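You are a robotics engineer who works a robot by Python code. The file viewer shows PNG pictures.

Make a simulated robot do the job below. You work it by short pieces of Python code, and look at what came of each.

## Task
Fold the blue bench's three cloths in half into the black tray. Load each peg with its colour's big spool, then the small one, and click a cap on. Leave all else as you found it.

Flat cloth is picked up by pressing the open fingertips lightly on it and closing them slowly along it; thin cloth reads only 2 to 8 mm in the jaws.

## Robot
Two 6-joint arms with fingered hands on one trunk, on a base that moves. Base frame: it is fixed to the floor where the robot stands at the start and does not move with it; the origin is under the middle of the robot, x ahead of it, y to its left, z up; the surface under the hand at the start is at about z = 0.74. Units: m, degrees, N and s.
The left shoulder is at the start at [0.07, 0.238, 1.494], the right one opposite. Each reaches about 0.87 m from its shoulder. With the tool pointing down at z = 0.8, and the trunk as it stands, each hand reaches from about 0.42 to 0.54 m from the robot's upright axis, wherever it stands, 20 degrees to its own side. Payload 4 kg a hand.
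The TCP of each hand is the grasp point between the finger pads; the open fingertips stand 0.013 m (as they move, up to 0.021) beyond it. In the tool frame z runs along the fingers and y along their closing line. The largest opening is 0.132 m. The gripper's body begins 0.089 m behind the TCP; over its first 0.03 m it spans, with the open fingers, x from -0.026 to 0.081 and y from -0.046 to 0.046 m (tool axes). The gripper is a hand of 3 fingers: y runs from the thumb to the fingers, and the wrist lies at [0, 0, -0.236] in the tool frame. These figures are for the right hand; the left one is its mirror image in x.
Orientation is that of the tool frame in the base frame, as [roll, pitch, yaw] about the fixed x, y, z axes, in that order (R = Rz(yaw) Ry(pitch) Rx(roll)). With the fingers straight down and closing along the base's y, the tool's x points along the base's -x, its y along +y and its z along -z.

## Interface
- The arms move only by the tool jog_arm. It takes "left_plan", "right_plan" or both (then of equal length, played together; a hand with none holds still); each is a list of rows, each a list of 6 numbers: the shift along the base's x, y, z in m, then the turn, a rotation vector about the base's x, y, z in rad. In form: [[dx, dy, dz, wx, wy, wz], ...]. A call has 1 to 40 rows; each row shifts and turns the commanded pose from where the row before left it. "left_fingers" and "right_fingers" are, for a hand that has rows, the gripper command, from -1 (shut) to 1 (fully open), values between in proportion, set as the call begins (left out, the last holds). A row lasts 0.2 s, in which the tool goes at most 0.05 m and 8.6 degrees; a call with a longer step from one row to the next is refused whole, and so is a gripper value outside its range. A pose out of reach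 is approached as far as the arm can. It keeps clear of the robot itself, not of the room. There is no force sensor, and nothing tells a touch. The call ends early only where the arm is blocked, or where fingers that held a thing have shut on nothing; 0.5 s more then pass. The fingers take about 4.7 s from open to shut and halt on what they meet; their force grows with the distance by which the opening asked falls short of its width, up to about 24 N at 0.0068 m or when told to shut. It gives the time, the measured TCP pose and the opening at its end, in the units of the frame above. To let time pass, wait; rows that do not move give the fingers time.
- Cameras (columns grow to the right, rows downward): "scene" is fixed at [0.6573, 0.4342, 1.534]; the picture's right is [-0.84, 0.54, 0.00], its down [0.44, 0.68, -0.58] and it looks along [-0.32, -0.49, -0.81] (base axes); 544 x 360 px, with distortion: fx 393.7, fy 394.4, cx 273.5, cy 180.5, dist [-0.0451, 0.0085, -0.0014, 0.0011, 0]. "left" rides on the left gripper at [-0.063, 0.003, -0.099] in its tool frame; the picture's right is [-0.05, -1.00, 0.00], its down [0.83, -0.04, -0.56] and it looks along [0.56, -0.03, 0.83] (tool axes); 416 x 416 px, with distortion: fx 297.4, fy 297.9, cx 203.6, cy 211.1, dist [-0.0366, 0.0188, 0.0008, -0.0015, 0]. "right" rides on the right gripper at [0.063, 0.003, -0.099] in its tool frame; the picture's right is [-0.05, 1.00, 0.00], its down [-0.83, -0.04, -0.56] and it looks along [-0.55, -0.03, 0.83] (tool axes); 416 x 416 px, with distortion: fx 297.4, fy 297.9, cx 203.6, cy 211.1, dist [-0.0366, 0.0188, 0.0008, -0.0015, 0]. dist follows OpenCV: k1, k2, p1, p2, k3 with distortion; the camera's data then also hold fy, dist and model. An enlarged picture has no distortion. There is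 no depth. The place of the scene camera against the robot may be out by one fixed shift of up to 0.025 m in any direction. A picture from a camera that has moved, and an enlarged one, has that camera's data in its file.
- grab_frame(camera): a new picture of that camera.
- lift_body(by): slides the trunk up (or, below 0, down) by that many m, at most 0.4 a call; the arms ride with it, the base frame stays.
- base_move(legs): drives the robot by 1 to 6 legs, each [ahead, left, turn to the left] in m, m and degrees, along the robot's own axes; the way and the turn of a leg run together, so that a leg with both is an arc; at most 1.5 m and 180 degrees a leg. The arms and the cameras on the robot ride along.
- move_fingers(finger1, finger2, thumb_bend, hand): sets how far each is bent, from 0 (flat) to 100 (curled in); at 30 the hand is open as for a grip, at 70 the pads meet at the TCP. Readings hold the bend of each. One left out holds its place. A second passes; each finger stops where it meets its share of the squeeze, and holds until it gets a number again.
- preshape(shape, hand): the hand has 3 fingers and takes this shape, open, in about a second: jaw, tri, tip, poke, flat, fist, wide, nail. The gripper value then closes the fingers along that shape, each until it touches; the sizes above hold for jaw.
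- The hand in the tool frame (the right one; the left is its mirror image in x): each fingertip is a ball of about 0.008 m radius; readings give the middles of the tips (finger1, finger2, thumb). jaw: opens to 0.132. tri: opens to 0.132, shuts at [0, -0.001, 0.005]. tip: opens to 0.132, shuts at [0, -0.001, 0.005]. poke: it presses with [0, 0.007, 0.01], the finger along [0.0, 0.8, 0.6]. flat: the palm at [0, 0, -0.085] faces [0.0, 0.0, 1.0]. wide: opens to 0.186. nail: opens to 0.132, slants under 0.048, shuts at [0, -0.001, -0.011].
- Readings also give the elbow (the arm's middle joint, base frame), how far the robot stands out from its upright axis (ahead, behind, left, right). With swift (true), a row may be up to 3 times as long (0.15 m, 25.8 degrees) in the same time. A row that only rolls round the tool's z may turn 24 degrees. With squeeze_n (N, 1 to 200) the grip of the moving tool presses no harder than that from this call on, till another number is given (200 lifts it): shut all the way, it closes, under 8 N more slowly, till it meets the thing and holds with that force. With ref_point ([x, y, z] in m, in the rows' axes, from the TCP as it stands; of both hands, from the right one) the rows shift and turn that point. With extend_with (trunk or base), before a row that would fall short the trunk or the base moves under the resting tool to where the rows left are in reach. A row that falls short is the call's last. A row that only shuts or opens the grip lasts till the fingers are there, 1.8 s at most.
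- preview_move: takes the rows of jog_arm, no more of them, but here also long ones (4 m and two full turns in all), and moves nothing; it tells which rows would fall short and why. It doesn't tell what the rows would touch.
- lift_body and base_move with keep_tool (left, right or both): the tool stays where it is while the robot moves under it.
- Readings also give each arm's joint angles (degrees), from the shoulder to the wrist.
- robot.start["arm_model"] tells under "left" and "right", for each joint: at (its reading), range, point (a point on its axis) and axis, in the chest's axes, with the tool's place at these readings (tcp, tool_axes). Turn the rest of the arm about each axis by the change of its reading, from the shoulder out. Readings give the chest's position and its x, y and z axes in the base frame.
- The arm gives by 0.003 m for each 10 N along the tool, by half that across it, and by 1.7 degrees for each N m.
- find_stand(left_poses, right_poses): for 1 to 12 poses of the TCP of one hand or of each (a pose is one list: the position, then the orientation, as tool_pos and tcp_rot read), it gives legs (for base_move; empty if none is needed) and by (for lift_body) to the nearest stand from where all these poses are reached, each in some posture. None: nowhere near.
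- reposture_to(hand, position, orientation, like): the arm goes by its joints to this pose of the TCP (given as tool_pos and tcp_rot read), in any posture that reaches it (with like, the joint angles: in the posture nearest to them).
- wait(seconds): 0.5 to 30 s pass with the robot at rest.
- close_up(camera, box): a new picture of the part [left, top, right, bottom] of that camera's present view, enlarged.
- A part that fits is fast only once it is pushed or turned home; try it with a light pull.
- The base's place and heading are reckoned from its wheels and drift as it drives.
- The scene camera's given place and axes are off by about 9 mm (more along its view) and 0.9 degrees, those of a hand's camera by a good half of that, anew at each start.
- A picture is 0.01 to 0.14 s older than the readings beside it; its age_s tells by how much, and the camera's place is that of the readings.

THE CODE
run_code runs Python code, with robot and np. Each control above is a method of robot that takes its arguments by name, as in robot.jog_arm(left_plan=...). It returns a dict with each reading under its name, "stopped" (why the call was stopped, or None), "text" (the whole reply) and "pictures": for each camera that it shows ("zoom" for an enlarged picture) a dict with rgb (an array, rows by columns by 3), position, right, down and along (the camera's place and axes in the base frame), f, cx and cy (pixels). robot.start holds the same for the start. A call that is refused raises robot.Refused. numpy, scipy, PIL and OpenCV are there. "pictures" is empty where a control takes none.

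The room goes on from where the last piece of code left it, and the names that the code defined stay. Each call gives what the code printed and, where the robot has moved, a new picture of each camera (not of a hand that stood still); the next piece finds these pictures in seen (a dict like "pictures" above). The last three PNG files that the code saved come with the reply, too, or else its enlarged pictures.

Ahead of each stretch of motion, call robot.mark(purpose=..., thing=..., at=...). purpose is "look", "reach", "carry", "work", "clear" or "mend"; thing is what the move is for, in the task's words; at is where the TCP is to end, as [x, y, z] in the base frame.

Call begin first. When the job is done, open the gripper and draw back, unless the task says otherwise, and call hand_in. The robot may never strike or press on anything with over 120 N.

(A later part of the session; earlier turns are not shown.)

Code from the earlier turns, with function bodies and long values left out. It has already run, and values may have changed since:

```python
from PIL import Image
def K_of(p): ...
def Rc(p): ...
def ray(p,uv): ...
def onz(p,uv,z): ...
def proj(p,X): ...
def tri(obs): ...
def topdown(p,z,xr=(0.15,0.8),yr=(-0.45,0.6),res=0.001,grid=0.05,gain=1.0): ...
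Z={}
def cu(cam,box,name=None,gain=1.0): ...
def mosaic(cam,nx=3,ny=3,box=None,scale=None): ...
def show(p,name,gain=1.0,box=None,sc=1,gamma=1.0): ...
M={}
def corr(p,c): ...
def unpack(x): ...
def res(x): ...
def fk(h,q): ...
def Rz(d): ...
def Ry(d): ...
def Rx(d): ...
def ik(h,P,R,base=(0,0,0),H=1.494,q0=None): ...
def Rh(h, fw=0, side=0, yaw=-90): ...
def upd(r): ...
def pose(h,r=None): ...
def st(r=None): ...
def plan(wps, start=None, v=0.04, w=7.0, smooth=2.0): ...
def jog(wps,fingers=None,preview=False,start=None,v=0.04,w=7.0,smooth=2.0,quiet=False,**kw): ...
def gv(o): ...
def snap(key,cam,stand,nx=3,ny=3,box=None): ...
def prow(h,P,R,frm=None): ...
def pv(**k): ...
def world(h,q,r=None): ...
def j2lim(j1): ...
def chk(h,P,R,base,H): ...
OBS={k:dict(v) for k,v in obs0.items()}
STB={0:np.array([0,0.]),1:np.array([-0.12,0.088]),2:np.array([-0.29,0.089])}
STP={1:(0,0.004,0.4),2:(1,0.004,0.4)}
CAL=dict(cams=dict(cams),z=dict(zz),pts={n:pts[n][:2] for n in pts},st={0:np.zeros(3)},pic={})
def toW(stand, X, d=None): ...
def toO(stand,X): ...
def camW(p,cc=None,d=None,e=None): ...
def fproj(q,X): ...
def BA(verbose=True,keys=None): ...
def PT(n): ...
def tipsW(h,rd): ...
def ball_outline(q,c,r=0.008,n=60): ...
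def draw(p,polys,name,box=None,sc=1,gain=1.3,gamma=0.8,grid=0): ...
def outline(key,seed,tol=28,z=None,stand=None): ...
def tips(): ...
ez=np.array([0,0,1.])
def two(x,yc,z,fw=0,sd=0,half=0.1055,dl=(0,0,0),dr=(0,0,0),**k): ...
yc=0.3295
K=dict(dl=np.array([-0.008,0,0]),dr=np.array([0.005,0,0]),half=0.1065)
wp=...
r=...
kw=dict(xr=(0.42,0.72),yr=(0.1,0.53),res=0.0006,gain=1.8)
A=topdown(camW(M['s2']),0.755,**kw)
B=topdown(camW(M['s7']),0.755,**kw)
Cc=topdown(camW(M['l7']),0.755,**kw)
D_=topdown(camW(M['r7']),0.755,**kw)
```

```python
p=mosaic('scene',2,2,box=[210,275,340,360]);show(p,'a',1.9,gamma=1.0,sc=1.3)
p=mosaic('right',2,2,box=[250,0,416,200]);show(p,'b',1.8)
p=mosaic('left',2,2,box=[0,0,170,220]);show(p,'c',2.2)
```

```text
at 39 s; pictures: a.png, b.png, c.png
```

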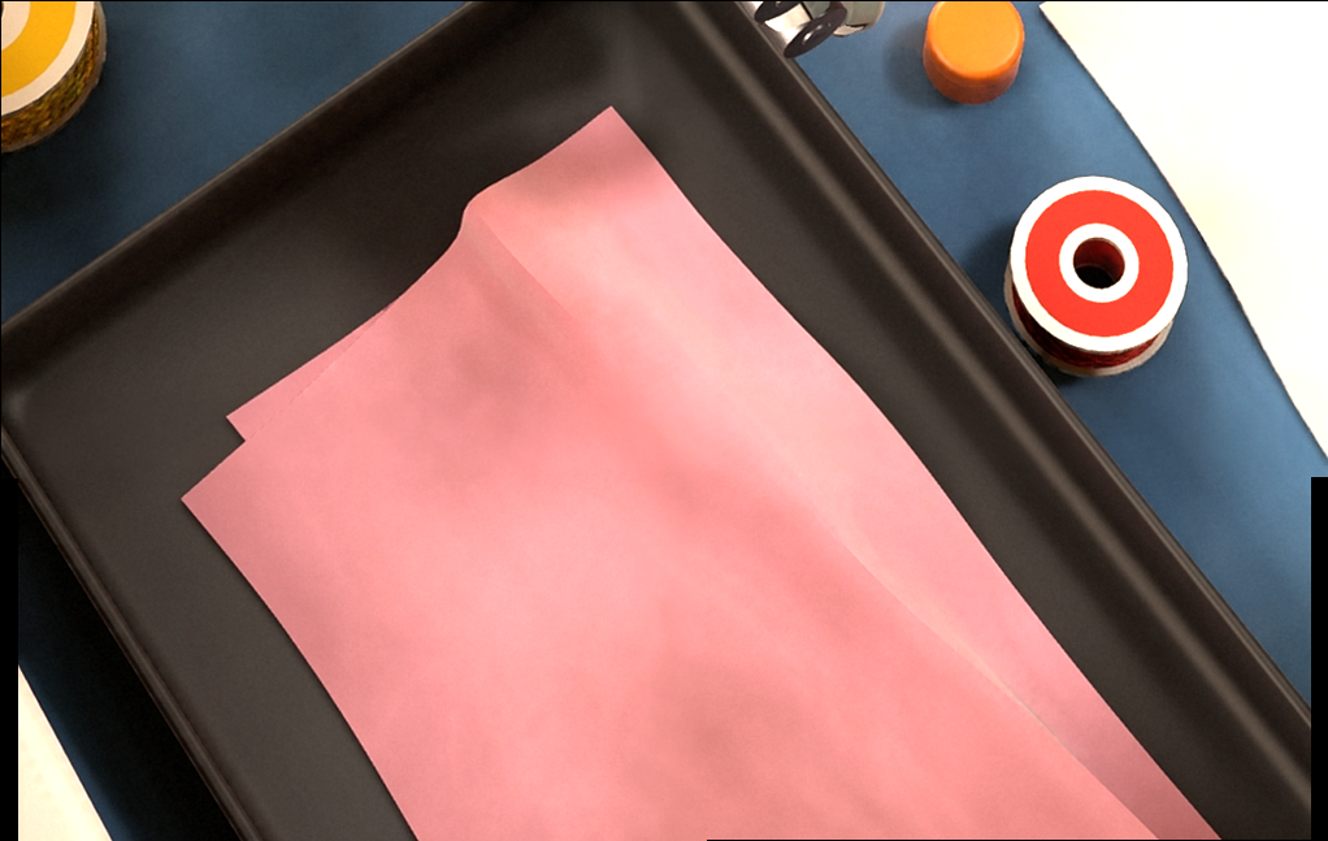

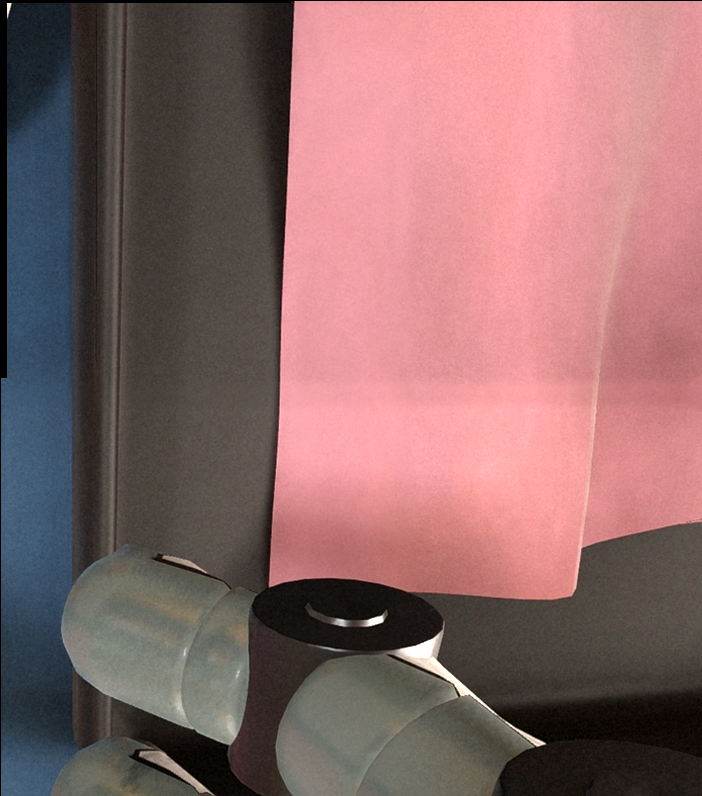

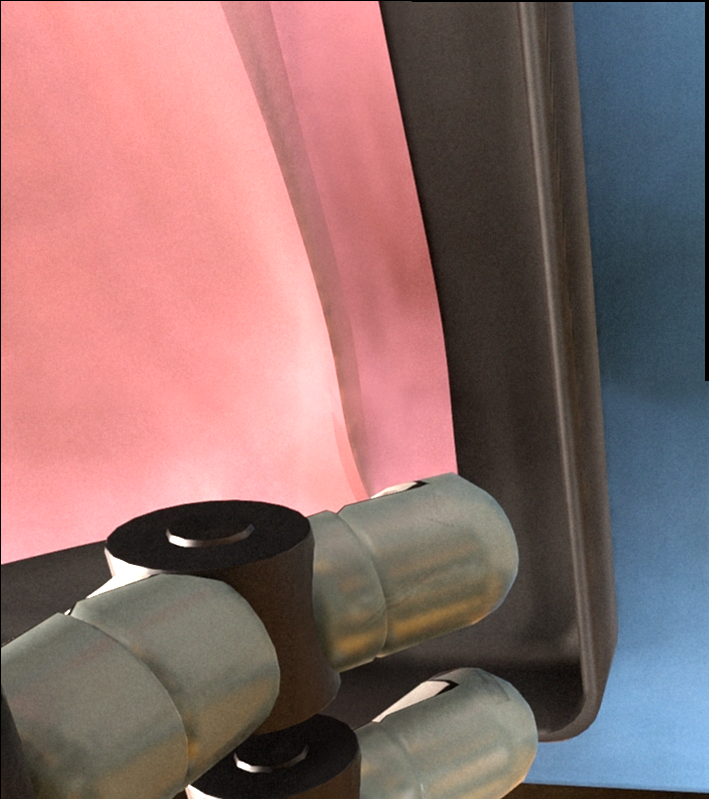

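```python
robot.mark(purpose='reach',thing='white cloth',at=[0.305,0.367,0.752])
r=upd(robot.base_move(legs=[[-0.148,0.037,0]]));st()
STB[4]=np.array(r['robot x, y, heading'][:2]);STP[4]=(3,0.004,0.4);CAL['st'][4]=CAL['st'][3].copy()
show(snap('l8','left',4,2,2),'b',1.3,gamma=0.8);show(snap('r8','right',4,2,2),'c',1.3,gamma=0.8)
```

```text
t 40.6 stopped None base [-0.2936, 0.365, -0.1] chest [-0.2901, 0.3675, 1.2488]
  left [0.3074, 0.4722, 0.8244] [-179.8, 0.0, 90.0] open 0.0444 q [39.1, -15.6, 0.0, 61.7, -12.4, -101.6, 7.5]
  right [0.3069, 0.2606, 0.8252] [-179.7, -0.2, 89.8] open 0.0451 q [38.8, -15.2, 0.0, 62.5, -11.9, -102.1, 7.4]
at 41 s; pictures: scene, right, left, b.png, c.png
```

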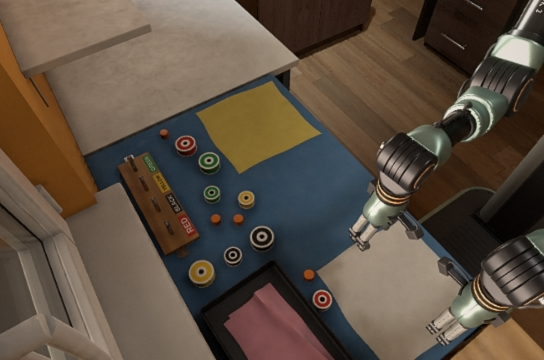

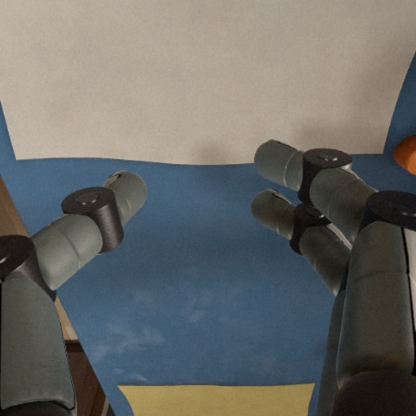

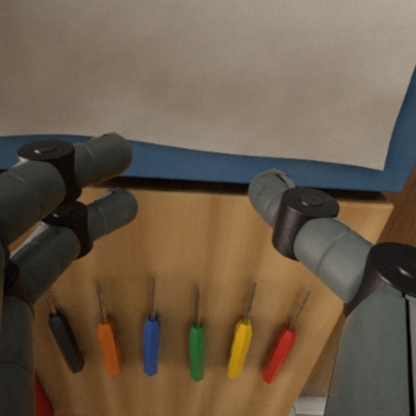

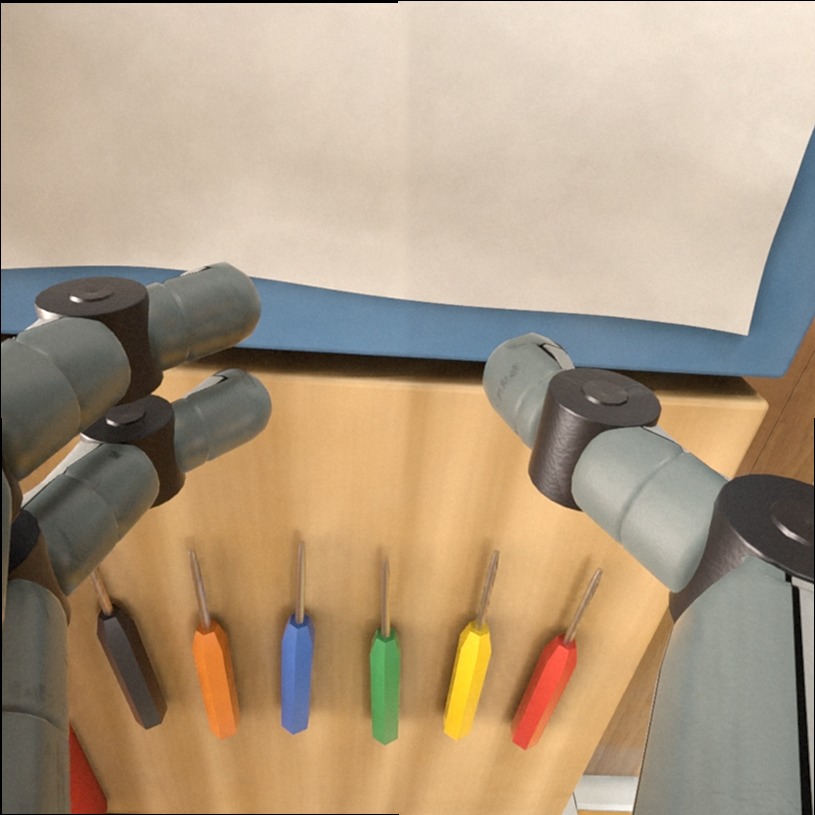

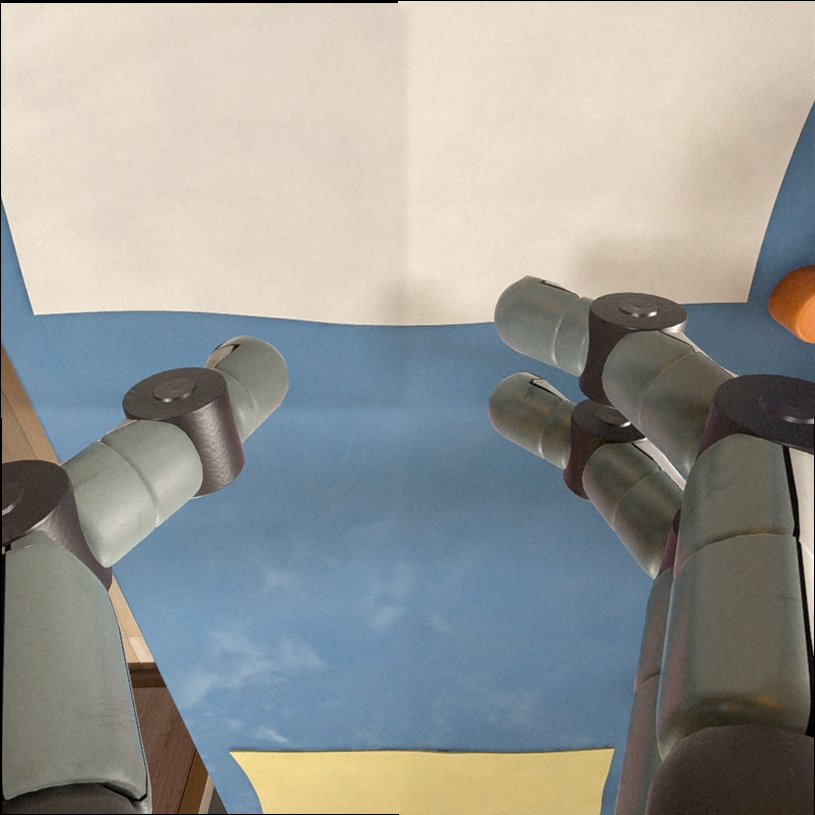

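```python
OBS['l8']=dict(wNL=(748,334))
OBS['r8']=dict(wNR=(34,315),wFR=(747,302),yNL=(229,751),yFL=(615,748))
BA()
for n in('wNL','wFL','wNR','wFR'): print(n,toO(4,PT(n)))
print(toO(4,onz(camW(M['l8']),[(250,277),(400,299),(520,310)],0.7415)),toO(4,onz(camW(M['r8']),[(280,319),(400,325),(490,322)],0.7415)))
```

```text
rms 0.5
scene [-0.0057  0.0149 -0.0205 -0.0171  0.0035  0.003 ] +- [0.0023 0.0022 0.0017 0.0022 0.0023 0.0018]
left [ 0.0032  0.0048  0.0068  0.0016  0.0067 -0.0182] +- [0.0008 0.0009 0.0009 0.0014 0.0017 0.0017]
right [ 0.0004  0.0028 -0.0043 -0.0025  0.0081 -0.0106] +- [0.0005 0.0007 0.0009 0.0011 0.0016 0.0015]
{'big': (np.float64(0.7632), np.float64(0.001)), 'cap': (np.float64(0.7548), np.float64(0.001)), 'cl': (np.float64(0.7413), np.float64(0.0009)), 'pg': (np.float64(0.806), np.float64(0.0011)), 'rk': (np.float64(0.7494), np.float64(0.0011)), 'sm': (np.float64(0.7591), np.float64(0.001)), 't': (np.float64(0.7386), np.float64(0.0014))}
stand 1 [-0.0029 -0.0003 -0.0006] +- [0.0006 0.001  0.0015]
stand 2 [-0.0025 -0.0024 -0.0022] +- [0.0008 0.0012 0.0014]
stand 3 [-0.0047 -0.0017 -0.0031] +- [0.001  0.0015 0.002 ]
stand 4 [-0.0056 -0.0024 -0.0018] +- [0.0012 0.0016 0.0022]
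big res [('s2', 'rNL', [1.0, -2.5])]
wNL [0.1799 0.4945 0.7413]
wFL [0.4327 0.4882 0.7413]
wNR [0.1783 0.2441 0.7413]
wFR [0.4306 0.2394 0.7413]
[[0.3504 0.4857 0.7415]
 [0.3011 0.4897 0.7415]
 [0.2604 0.4907 0.7415]] [[0.2662 0.2398 0.7415]
 [0.3089 0.2358 0.7415]
 [0.3412 0.2357 0.7415]]
at 41 s; pictures: none, as the robot has not moved
```

```python
gl=np.array([0.3072,0.469,0]);gr=np.array([0.3055,0.2575,0])
r=jog([{'left':(gl+ez*0.760,Rh('left')),'right':(gr+ez*0.760,Rh('right')),'v':0.022},
       {'left':(gl+ez*0.752,Rh('left')),'right':(gr+ez*0.752,Rh('right')),'v':0.004}],smooth=1.5,fingers={'left':gv(0.038),'right':gv(0.038)})
tips()
if all(0.0012<pose(h)[0][2]-0.752<0.0045 for h in('left','right')):
    robot.mark(purpose='work',thing='white cloth',at=[0.306,0.363,0.753])
    rows=[[0,0,0.00003,0,0,0]]*8
    r=upd(robot.jog_arm(left_plan=rows,right_plan=rows,left_fingers=-1,right_fingers=-1));st();tips()
    p=cu('left',[90,90,290,290],'a',1.5);p=cu('right',[90,90,290,290],'b',1.5)
    A=np.hstack([Z['a']['rgb'],Z['b']['rgb']]);show(A,'a',1.4,sc=1.8)
    p=mosaic('scene',2,2,box=[300,200,510,360]);p['stand']=2
    topdown(camW(p),0.7415,xr=(0.15,0.47),yr=(0.18,0.55),res=0.0004,gain=1.1).save('b.png')
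```

```text
t 42.4 stopped None base [-0.2936, 0.365, -0.1] chest [-0.2921, 0.3677, 1.2489]
  left [0.3067, 0.4692, 0.7547] [179.9, -0.1, 90.1] open 0.0374 q [39.1, -14.4, 0.0, 48.9, -11.2, -88.8, 9.5]
  right [0.3057, 0.2579, 0.7548] [179.7, 0.2, 89.8] open 0.0381 q [38.1, -13.7, 0.0, 51.0, -11.0, -89.5, 8.8]
   7 rows; left err mm [-0.5  0.2  2.7] deg [ 0.1 -0.1  0.1]
   7 rows; right err mm [0.2 0.4 2.8] deg [-0.2 -0.3 -0.2]
   left tips [[-0.0122, 0.0268, 0.0053], [0.0126, 0.0269, 0.0055], [0.0, -0.0277, 0.0042]] bend [59.0, 59.0, 59.0] z [0.7494 0.7493 0.7505]
   right tips [[0.0124, 0.026, 0.0053], [-0.0119, 0.0255, 0.0054], [0.0006, -0.0282, 0.0039]] bend [59.0, 59.0, 58.0] z [0.7496 0.7496 0.7508]
t 45.9 stopped None base [-0.2936, 0.365, -0.1] chest [-0.291, 0.3675, 1.2488]
  left [0.3067, 0.4687, 0.7531] [-179.9, 0.0, 90.0] open 0.0046 q [39.2, -14.4, 0.0, 48.7, -11.2, -88.7, 9.4]
  right [0.3065, 0.2578, 0.7544] [179.7, 0.2, 89.9] open 0.0049 q [38.1, -13.7, 0.0, 51.0, -11.0, -89.5, 8.7]
   left tips [[-0.0115, 0.0144, 0.0027], [0.0112, 0.0126, 0.0043], [0.0, 0.0028, 0.001]] bend [66.0, 68.0, 70.0] z [0.7504 0.7488 0.7521]
   right tips [[0.0123, 0.0156, 0.0031], [-0.0124, 0.015, 0.0045], [0.0006, -0.0014, 0.002]] bend [66.0, 66.0, 70.0] z [0.7513 0.75   0.7524]
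at 46 s; pictures: scene, right, left, a.png, b.png
```

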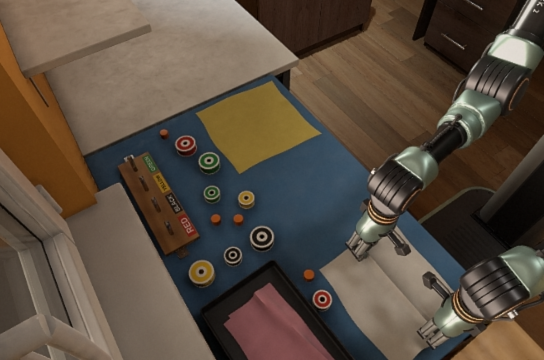

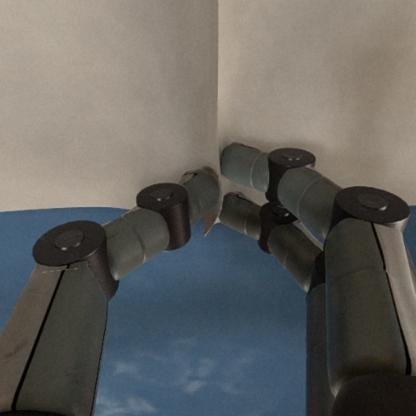

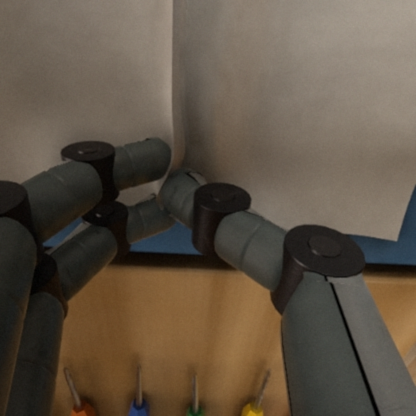

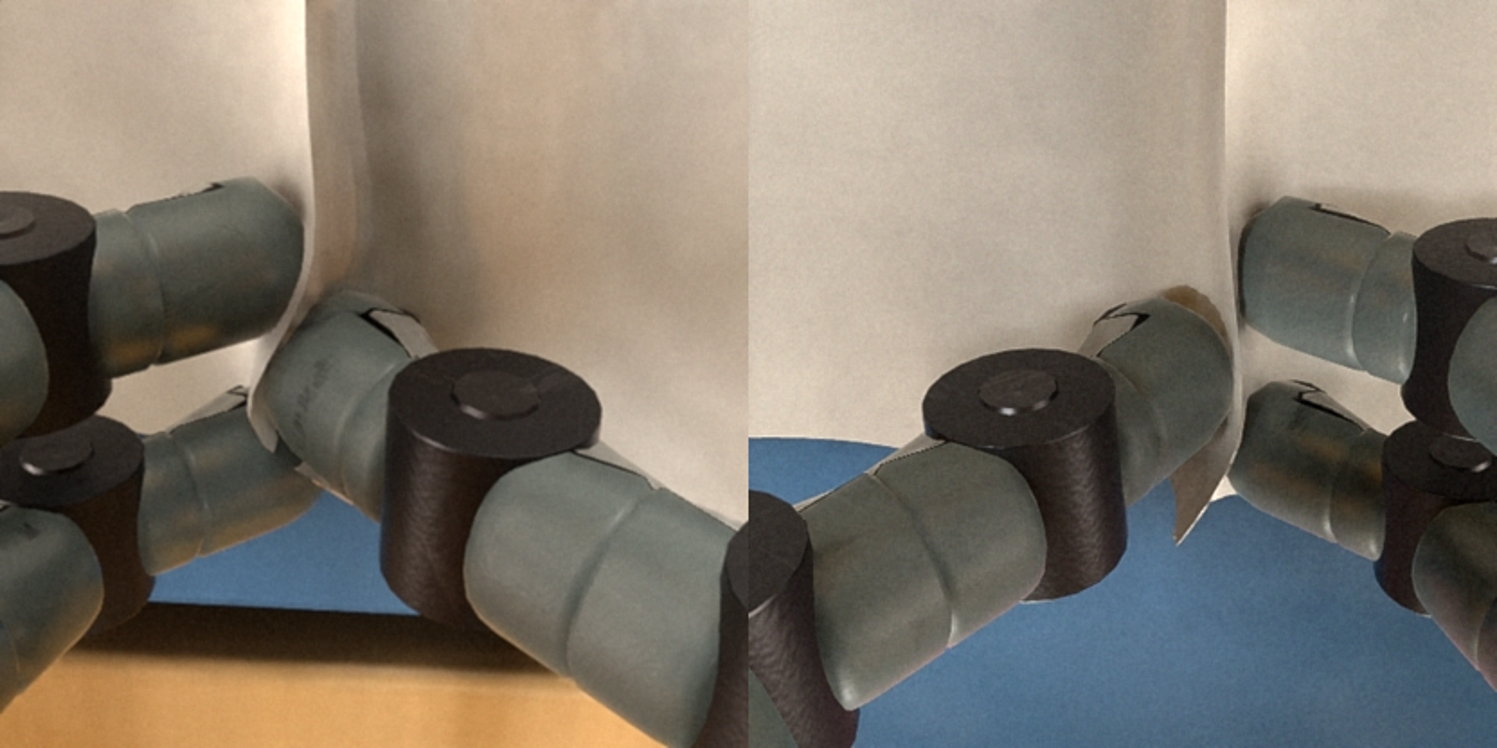

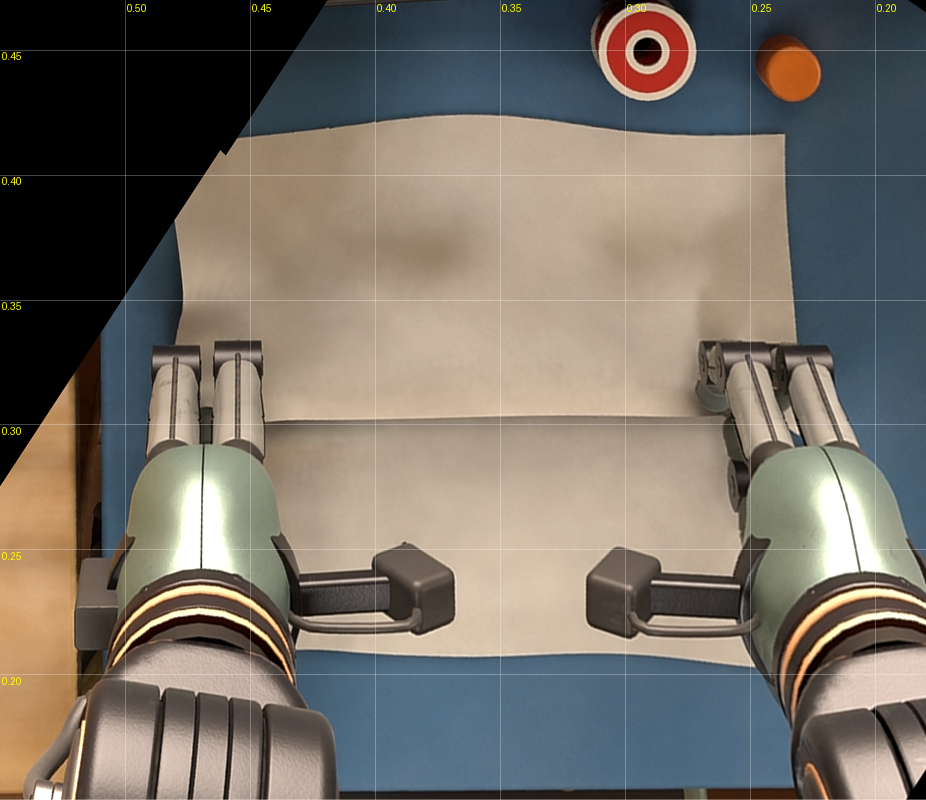

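```python
def intool(p,h,uv,xt):
    q=corr(p,CAL['cams'][h]);P,R=pose(h,p['read']);o=(q['position']-P)@R;v=ray(q,uv)@R
    return o+v*((xt-o[0])/v[:,0])[:,None]
print('open .05 thumb',intool(M['r3'],'right',[(243,572),(5,735),(170,600),(315,560)],0.010))
print('open .05 finger',intool(M['r3'],'right',[(953,456),(1165,595),(883,460),(1025,468)],0.021))
print('shut thumb',intool(M['r5'],'right',[(260,391),(68,483)],0.010),'finger',intool(M['r5'],'right',[(493,314),(648,394)],0.021))
yc=0.3633;K=dict(dl=np.array([-0.004,0,0]),dr=np.array([-0.003,0,0]),half=0.1062)
wp=[two(0.311,yc,0.785,v=0.012,**K),two(0.328,yc,0.87,v=0.022,**K),two(0.375,yc,0.918,10,v=0.022,**K)]
r=jog(wp,preview=True)
if 'every row' in r['text']:
    robot.mark(purpose='work',thing='white cloth',at=[0.372,yc,0.918])
    r=jog(wp);tips()
    p=cu('scene',[290,190,500,360],'sc',1.1)
```

```text
open .05 thumb [[ 0.01   -0.0397 -0.0157]
 [ 0.01   -0.053  -0.0449]
 [ 0.01   -0.0465 -0.0217]
 [ 0.01   -0.0312 -0.0133]]
open .05 finger [[ 0.021   0.0474 -0.0127]
 [ 0.021   0.0547 -0.0433]
 [ 0.021   0.039  -0.0131]
 [ 0.021   0.0541 -0.0167]]
shut thumb [[ 0.01   -0.022  -0.0167]
 [ 0.01   -0.0452 -0.0408]] finger [[ 0.021   0.0199 -0.0115]
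 [ 0.021   0.0368 -0.039 ]]
12 rows: every row is in reach
left fingertips at the last pose, as now bent (base frame): [[0.387, 0.458, 0.917], [0.385, 0.482, 0.915], [0.375, 0.47, 0.917]]
right fingertips at the last pose, as now bent (base frame): [[0.388, 0.269, 0.915], [0.387, 0.245, 0.914], [0.37, 0.257, 0.914]]
t 48.8 stopped None base [-0.2936, 0.365, -0.1] chest [-0.2901, 0.3674, 1.2488]
  left [0.3712, 0.4694, 0.9175] [169.7, 0.0, 90.0] open 0.0038 q [47.9, -16.1, 0.0, 62.6, -13.0, -100.9, 7.4]
  right [0.3701, 0.257, 0.9162] [170.4, -0.3, 90.2] open 0.0042 q [47.8, -14.8, 0.0, 63.1, -11.6, -101.7, 6.8]
   12 rows; left err mm [ 0.2 -0.1 -0.5] deg [ 0.  -0.3 -0. ]
   12 rows; right err mm [-1.9 -0.1 -1.8] deg [0.3 0.4 0.2]
   left tips [[-0.0115, 0.0144, 0.0027], [0.0115, 0.0119, 0.0042], [0.0, 0.0028, 0.001]] bend [67.0, 68.0, 70.0] z [0.9174 0.9155 0.917 ]
   right tips [[0.0123, 0.0142, 0.0023], [-0.0111, 0.0129, 0.0053], [0.0001, 0.0007, 0.0014]] bend [67.0, 67.0, 71.0] z [0.9164 0.9131 0.9149]
at 49 s; pictures: scene, right, left, sc.png
```

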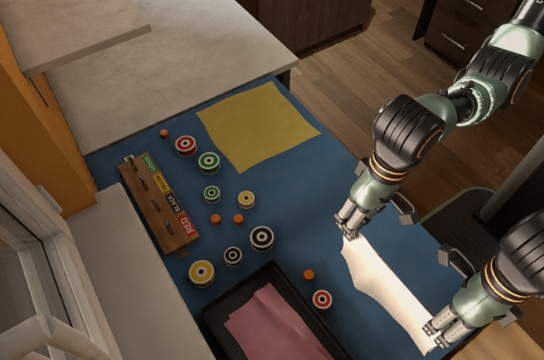

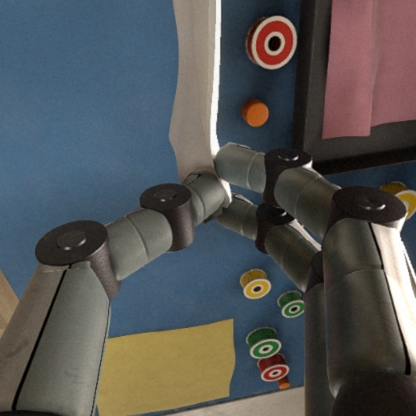

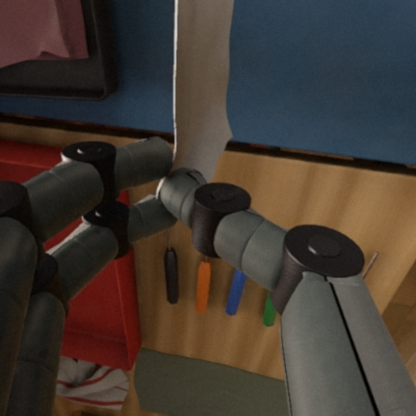

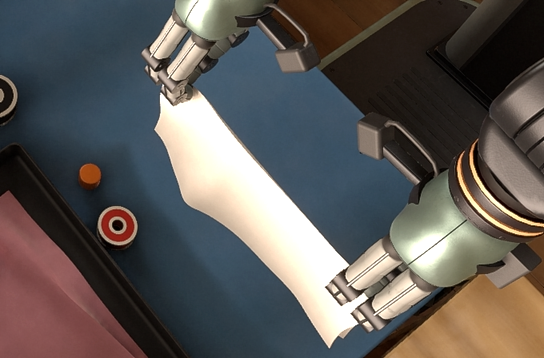

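```python
a=snap('l9','left',4,2,2,box=[0,0,170,150]);b=snap('r9','right',4,2,2,box=[250,0,416,190])
show(a,'a',2.2);show(b,'b',1.7)
kw=dict(xr=(0.45,0.72),yr=(0.12,0.53),res=0.0005,gain=2.0)
A=np.array(topdown(camW(a),0.748,**kw));B=np.array(topdown(camW(b),0.748,**kw))
Image.fromarray(np.maximum(A,B)).save('c.png')
```

```text
at 53 s; pictures: a.png, b.png, c.png
```

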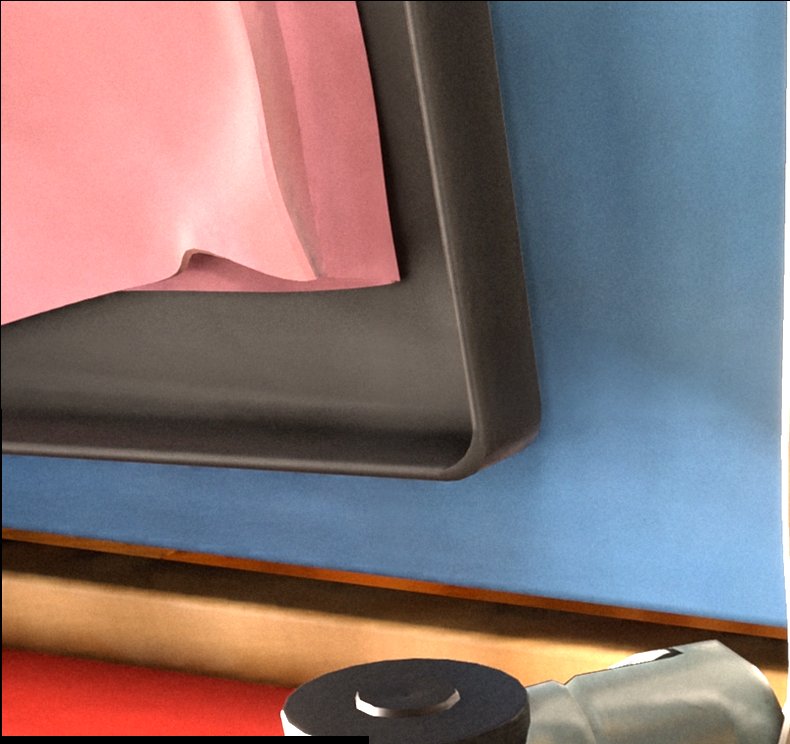

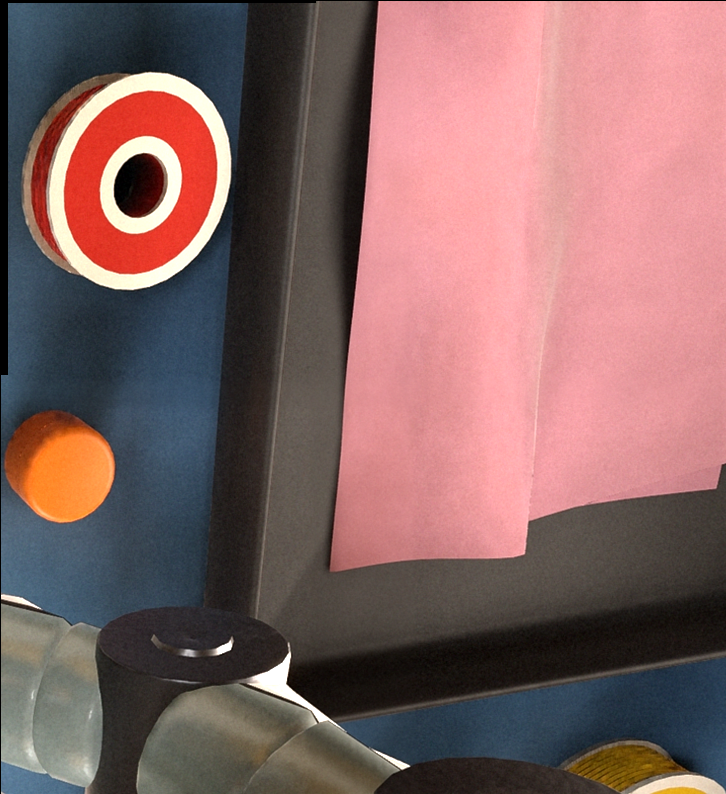

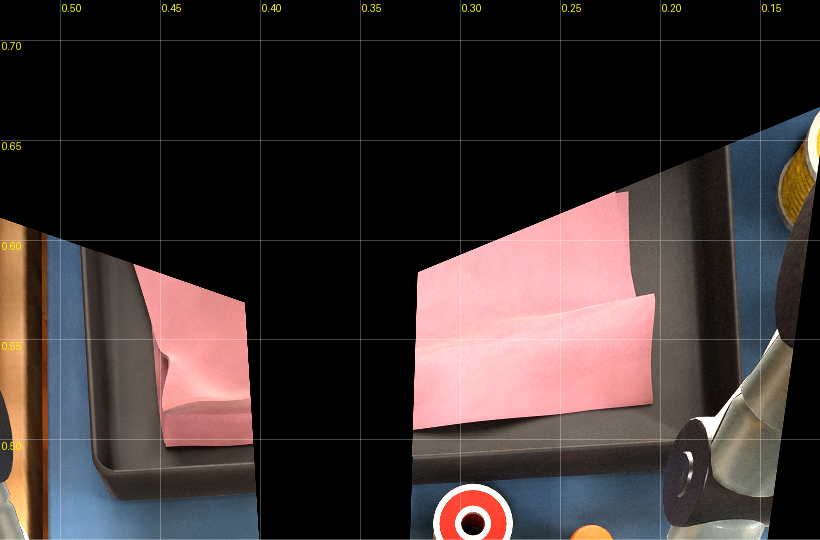

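```python
robot.mark(purpose='carry',thing='white cloth',at=[0.517,0.331,0.917])
r=upd(robot.base_move(legs=[[0.146,-0.032,0]]));st()
STB[5]=np.array(r['robot x, y, heading'][:2]);STP[5]=(4,0.004,0.4);CAL['st'][5]=CAL['st'][4].copy()
show(snap('l10','left',5,2,2),'b',1.5,gamma=0.8);show(snap('r10','right',5,2,2),'c',1.3,gamma=0.8)
```

```text
t 54.9 stopped None base [-0.1447, 0.3321, 0.1] chest [-0.1426, 0.3354, 1.2488]
  left [0.5182, 0.4372, 0.9176] [169.8, 0.0, 90.0] open 0.0038 q [47.9, -16.1, 0.0, 62.7, -13.0, -101.1, 7.4]
  right [0.5182, 0.2247, 0.9162] [170.4, -0.3, 90.1] open 0.0042 q [47.9, -14.8, 0.0, 62.9, -11.6, -101.6, 6.8]
at 56 s; pictures: scene, right, left, b.png, c.png
```

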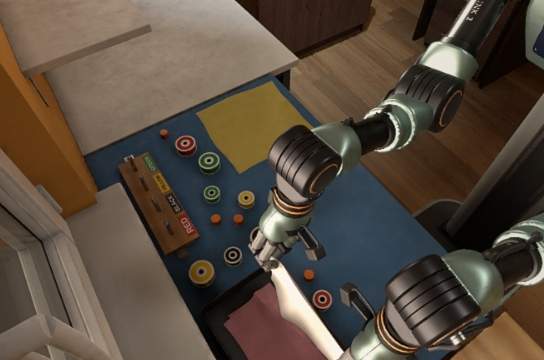

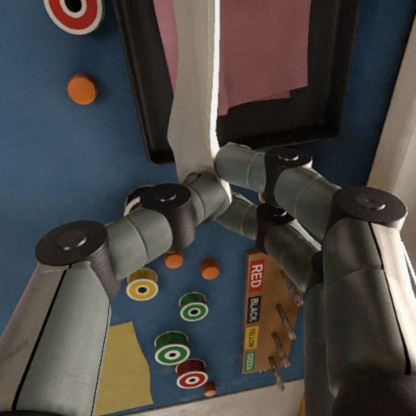

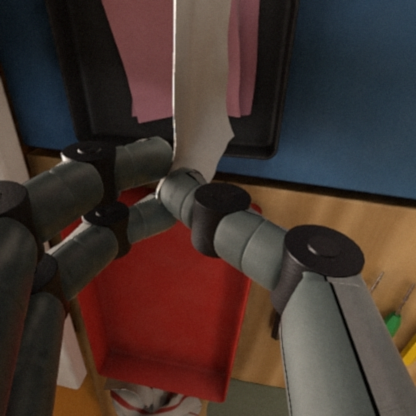

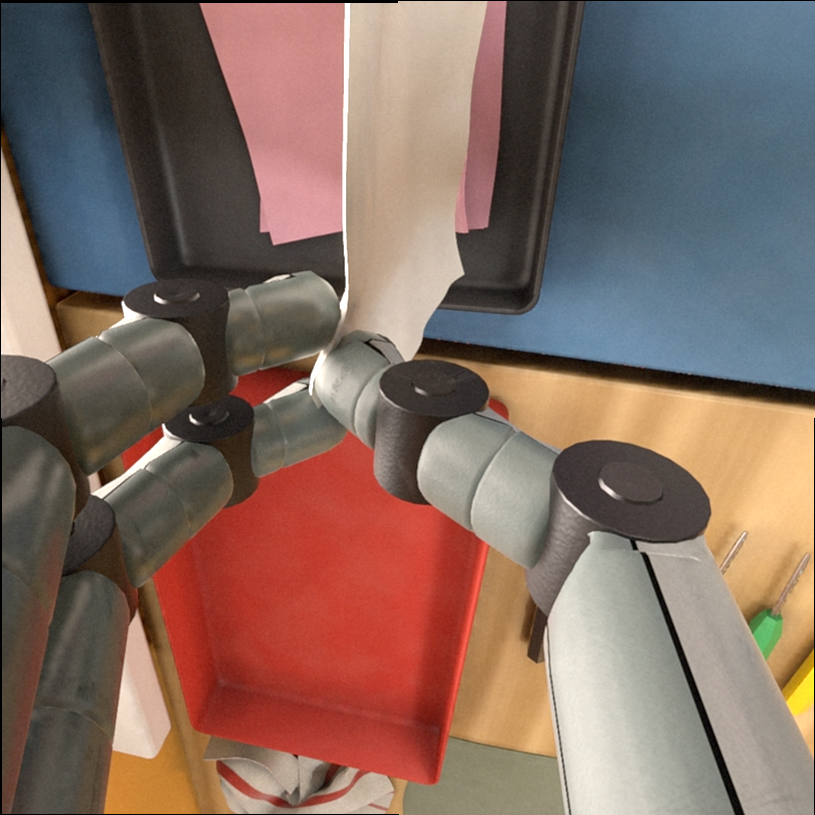

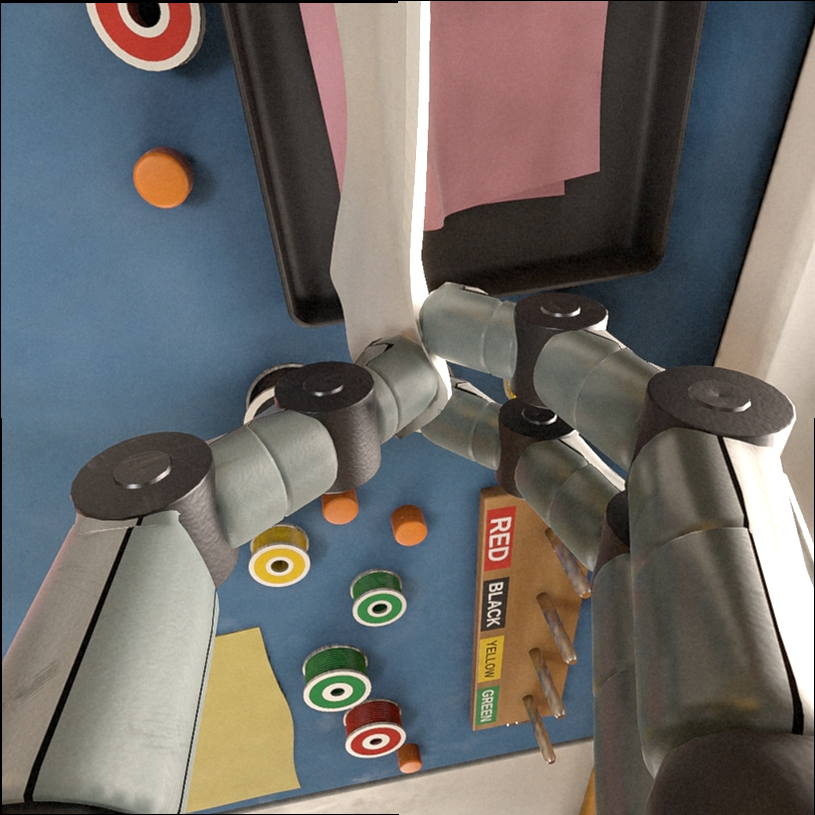

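```python
OBS['r10']=dict(YS=(280,565),GS=(380,607.5),GB=(337.5,691),RB=(376,741.5),yFL=(259,627),yFR=(300,788),c4=(162,181),pG=(551,760),pY=(562,714),pK=(572,660),rNL=(487,490))
BA()
ql,qr=camW(M['l10']),camW(M['r10'])
z=0.759
print('L',toO(5,onz(ql,[(90,5),(152,268),(515,313),(540,295),(584,5)],z)).round(3).tolist())
print('R',toO(5,onz(qr,[(222,5),(290,310),(315,326),(645,273),(664,255),(705,5)],z)).round(3).tolist())
print('pink L',toO(5,onz(ql,[(200,5),(272,244),(260,232),(488,228),(505,5)],0.748)).round(3).tolist())
print('pink R',toO(5,onz(qr,[(606,5),(599,172),(564,195),(301,5)],0.748)).round(3).tolist())
```

```text
rms 0.53
scene [-0.0058  0.0146 -0.0206 -0.0174  0.0037  0.0031] +- [0.0023 0.0022 0.0017 0.0022 0.0023 0.0017]
left [ 0.0033  0.0048  0.0068  0.0016  0.0065 -0.0182] +- [0.0008 0.0008 0.0009 0.0014 0.0017 0.0017]
right [ 0.0004  0.003  -0.0043 -0.0019  0.0082 -0.0102] +- [0.0005 0.0007 0.0009 0.001  0.0015 0.0015]
{'big': (np.float64(0.7632), np.float64(0.001)), 'cap': (np.float64(0.7548), np.float64(0.001)), 'cl': (np.float64(0.7413), np.float64(0.0009)), 'pg': (np.float64(0.8061), np.float64(0.001)), 'rk': (np.float64(0.7488), np.float64(0.0011)), 'sm': (np.float64(0.7591), np.float64(0.001)), 't': (np.float64(0.7385), np.float64(0.0014))}
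stand 1 [-0.0029 -0.0003 -0.0006] +- [0.0006 0.001  0.0015]
stand 2 [-0.0025 -0.0024 -0.0022] +- [0.0008 0.0012 0.0013]
stand 3 [-0.0047 -0.0017 -0.003 ] +- [0.001  0.0015 0.002 ]
stand 4 [-0.0056 -0.0024 -0.0016] +- [0.0011 0.0016 0.0022]
stand 5 [-0.005  -0.0025 -0.0022] +- [0.0012 0.0018 0.0023]
big res [('s2', 'rFR', [-2.4, 1.5]), ('r1', 'rNL', [0.3, 2.5]), ('r2', 'rNL', [2.4, 0.6]), ('r10', 'rNL', [-1.3, 4.7])]
L [[0.673, 0.38, 0.759], [0.665, 0.488, 0.759], [0.484, 0.485, 0.759], [0.474, 0.475, 0.759], [0.481, 0.368, 0.759]]
R [[0.486, 0.298, 0.759], [0.494, 0.179, 0.759], [0.505, 0.17, 0.759], [0.676, 0.18, 0.759], [0.684, 0.189, 0.759], [0.678, 0.292, 0.759]]
pink L [[0.631, 0.377, 0.748], [0.605, 0.471, 0.748], [0.611, 0.466, 0.748], [0.502, 0.451, 0.748], [0.509, 0.37, 0.748]]
pink R [[0.64, 0.294, 0.748], [0.648, 0.229, 0.748], [0.631, 0.219, 0.748], [0.515, 0.298, 0.748]]
at 56 s; pictures: none, as the robot has not moved
```

```python
yc=0.332;K=dict(dl=np.array([-0.013,0,0]),dr=np.array([0,0,0]),half=0.1062)
wp=[two(0.61,yc,0.912,26,v=0.025,w=4,**K),two(0.654,yc,0.890,37,v=0.018,w=4,**K),two(0.642,yc,0.860,36,v=0.012,**K),two(0.60,yc,0.826,31,v=0.012,**K),
    two(0.566,yc,0.799,25,2,v=0.012,**K),two(0.543,yc,0.777,19,2,v=0.012,**K)]
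r=jog(wp,preview=True)
if 'every row' in r['text']:
    robot.mark(purpose='carry',thing='white cloth',at=[0.537,yc,0.777])
    r=jog(wp);tips()
    p=cu('scene',[180,220,390,360],'sc',1.2)
```

```text
23 rows: every row is in reach
left fingertips at the last pose, as now bent (base frame): [[0.545, 0.426, 0.779], [0.543, 0.45, 0.777], [0.534, 0.438, 0.777]]
right fingertips at the last pose, as now bent (base frame): [[0.558, 0.238, 0.779], [0.558, 0.214, 0.776], [0.545, 0.226, 0.776]]
t 64.4 stopped None base [-0.1447, 0.3321, 0.1] chest [-0.1424, 0.3353, 1.2488]
  left [0.5302, 0.438, 0.7765] [161.1, 1.9, 89.4] open 0.0038 q [38.0, -13.8, 0.0, 53.0, -11.6, -72.6, 8.0]
  right [0.5429, 0.2262, 0.7766] [161.1, -1.8, 90.7] open 0.0035 q [41.1, -12.5, 0.0, 48.0, -10.3, -70.7, 8.1]
   23 rows; left err mm [ 0.2 -0.2 -0.5] deg [-0.01  0.11  0.05]
   23 rows; right err mm [-0.1  0.4 -0.4] deg [-0.09  0.11  0.05]
   left tips [[-0.0115, 0.0144, 0.0027], [0.0115, 0.0119, 0.0042], [0.0, 0.0028, 0.001]] bend [67.0, 68.0, 70.0] z [0.779  0.776  0.7765]
   right tips [[0.0125, 0.0134, 0.0042], [-0.0111, 0.0129, 0.0053], [-0.0002, 0.0023, 0.0007]] bend [67.0, 67.0, 70.0] z [0.7774 0.7754 0.7767]
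at 64 s; pictures: scene, right, left, sc.png
```

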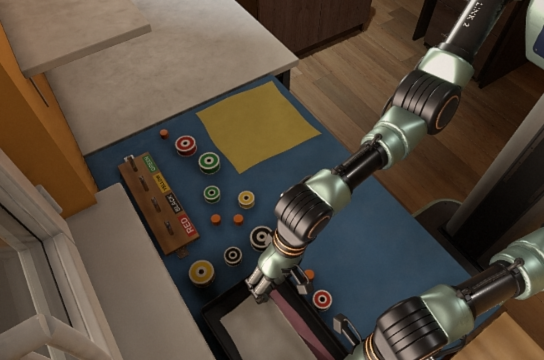

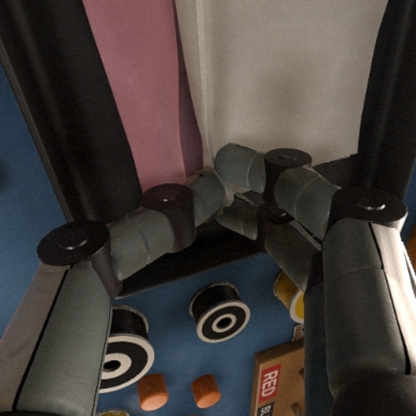

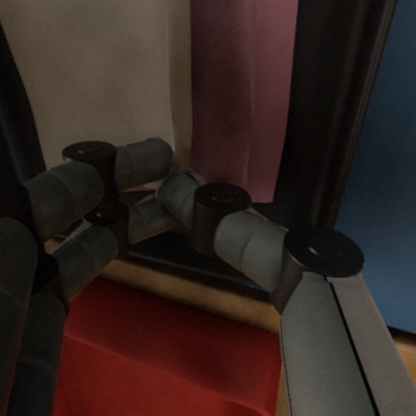

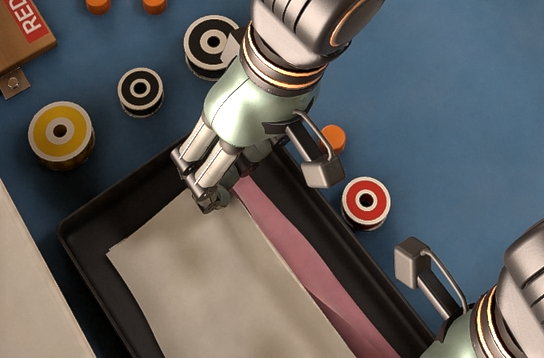

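```python
wp=[two(0.537,yc,0.782,18,2,n=3.5,**K),two(0.522,yc,0.803,14,3,v=0.010,**K),two(0.47,yc,0.83,2,1,v=0.025,w=5),two(0.455,yc,0.83,0,0,v=0.02)]
r=jog(wp,preview=True,smooth=1.5)
if 'every row' in r['text']:
    robot.mark(purpose='clear',thing='white cloth',at=[0.455,yc,0.83])
    r=jog(wp,fingers={'left':gv(0.038),'right':gv(0.038)},smooth=1.5);tips()
    p=mosaic('scene',2,2,box=[190,250,360,360]);show(p,'a',1.4)
```

```text
11 rows: every row is in reach
left fingertips at the last pose, as now bent (base frame): [[0.47, 0.426, 0.827], [0.467, 0.45, 0.826], [0.458, 0.438, 0.829]]
right fingertips at the last pose, as now bent (base frame): [[0.47, 0.239, 0.826], [0.469, 0.215, 0.825], [0.458, 0.227, 0.829]]
t 67.8 stopped None base [-0.1447, 0.3321, 0.1] chest [-0.1426, 0.3353, 1.2488]
  left [0.4548, 0.4382, 0.8304] [179.8, 0.0, 90.1] open 0.0371 q [38.9, -16.0, 0.0, 63.1, -12.7, -102.4, 7.4]
  right [0.456, 0.2259, 0.8305] [179.9, 0.2, 90.2] open 0.0381 q [39.0, -15.2, 0.0, 63.2, -12.4, -102.6, 6.8]
   11 rows; left err mm [-0.2  0.7  0.4] deg [ 0.  -0.2  0.1]
   11 rows; right err mm [ 1.  -0.6  0.5] deg [-0.2 -0.1  0.2]
   left tips [[-0.0122, 0.0264, 0.0054], [0.0119, 0.0273, 0.0048], [0.0005, -0.0282, 0.0035]] bend [59.0, 58.0, 59.0] z [0.8251 0.8257 0.8268]
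   right tips [[0.0119, 0.0271, 0.0054], [-0.0123, 0.0269, 0.0045], [-0.0002, -0.0278, 0.0041]] bend [59.0, 59.0, 58.0] z [0.8251 0.8261 0.8264]
at 68 s; pictures: scene, right, left, a.png
```

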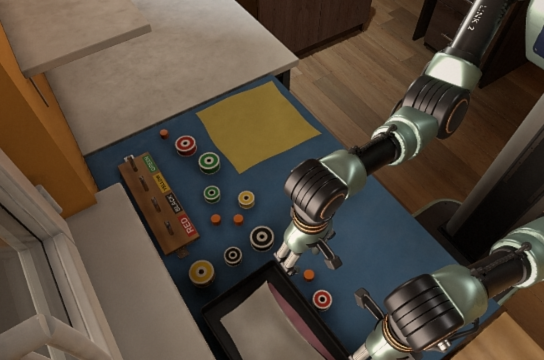

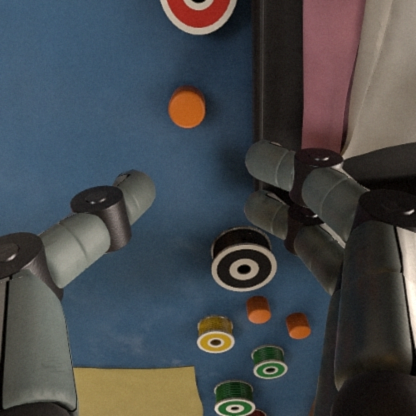

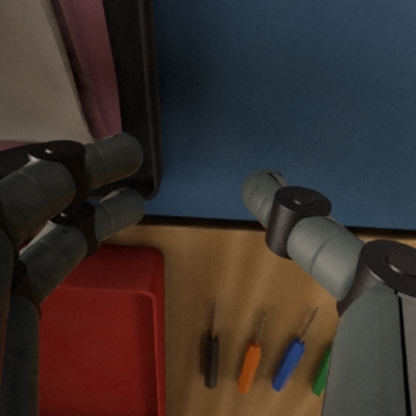

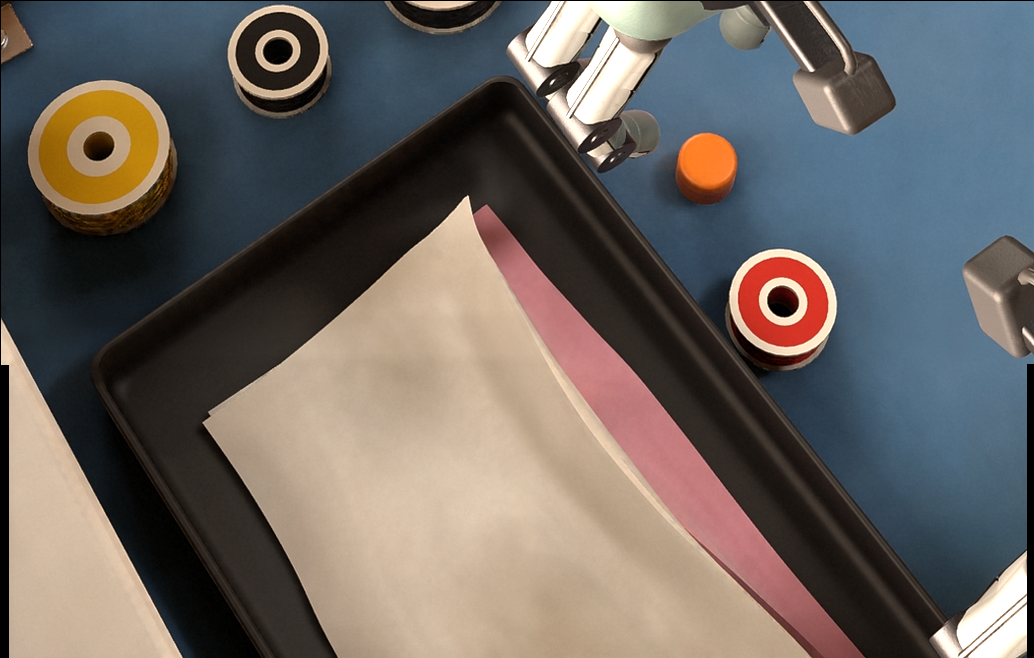

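```python
p['stand']=5
topdown(camW(p),0.756,xr=(0.45,0.70),yr=(0.14,0.48),res=0.0004,gain=1.4).save('a.png')
p=mosaic('right',2,2,box=[270,0,416,180]);show(p,'b',1.6)
p=mosaic('left',2,2,box=[0,0,170,180]);show(p,'c',2.2)
```

```text
at 68 s; pictures: a.png, b.png, c.png
```

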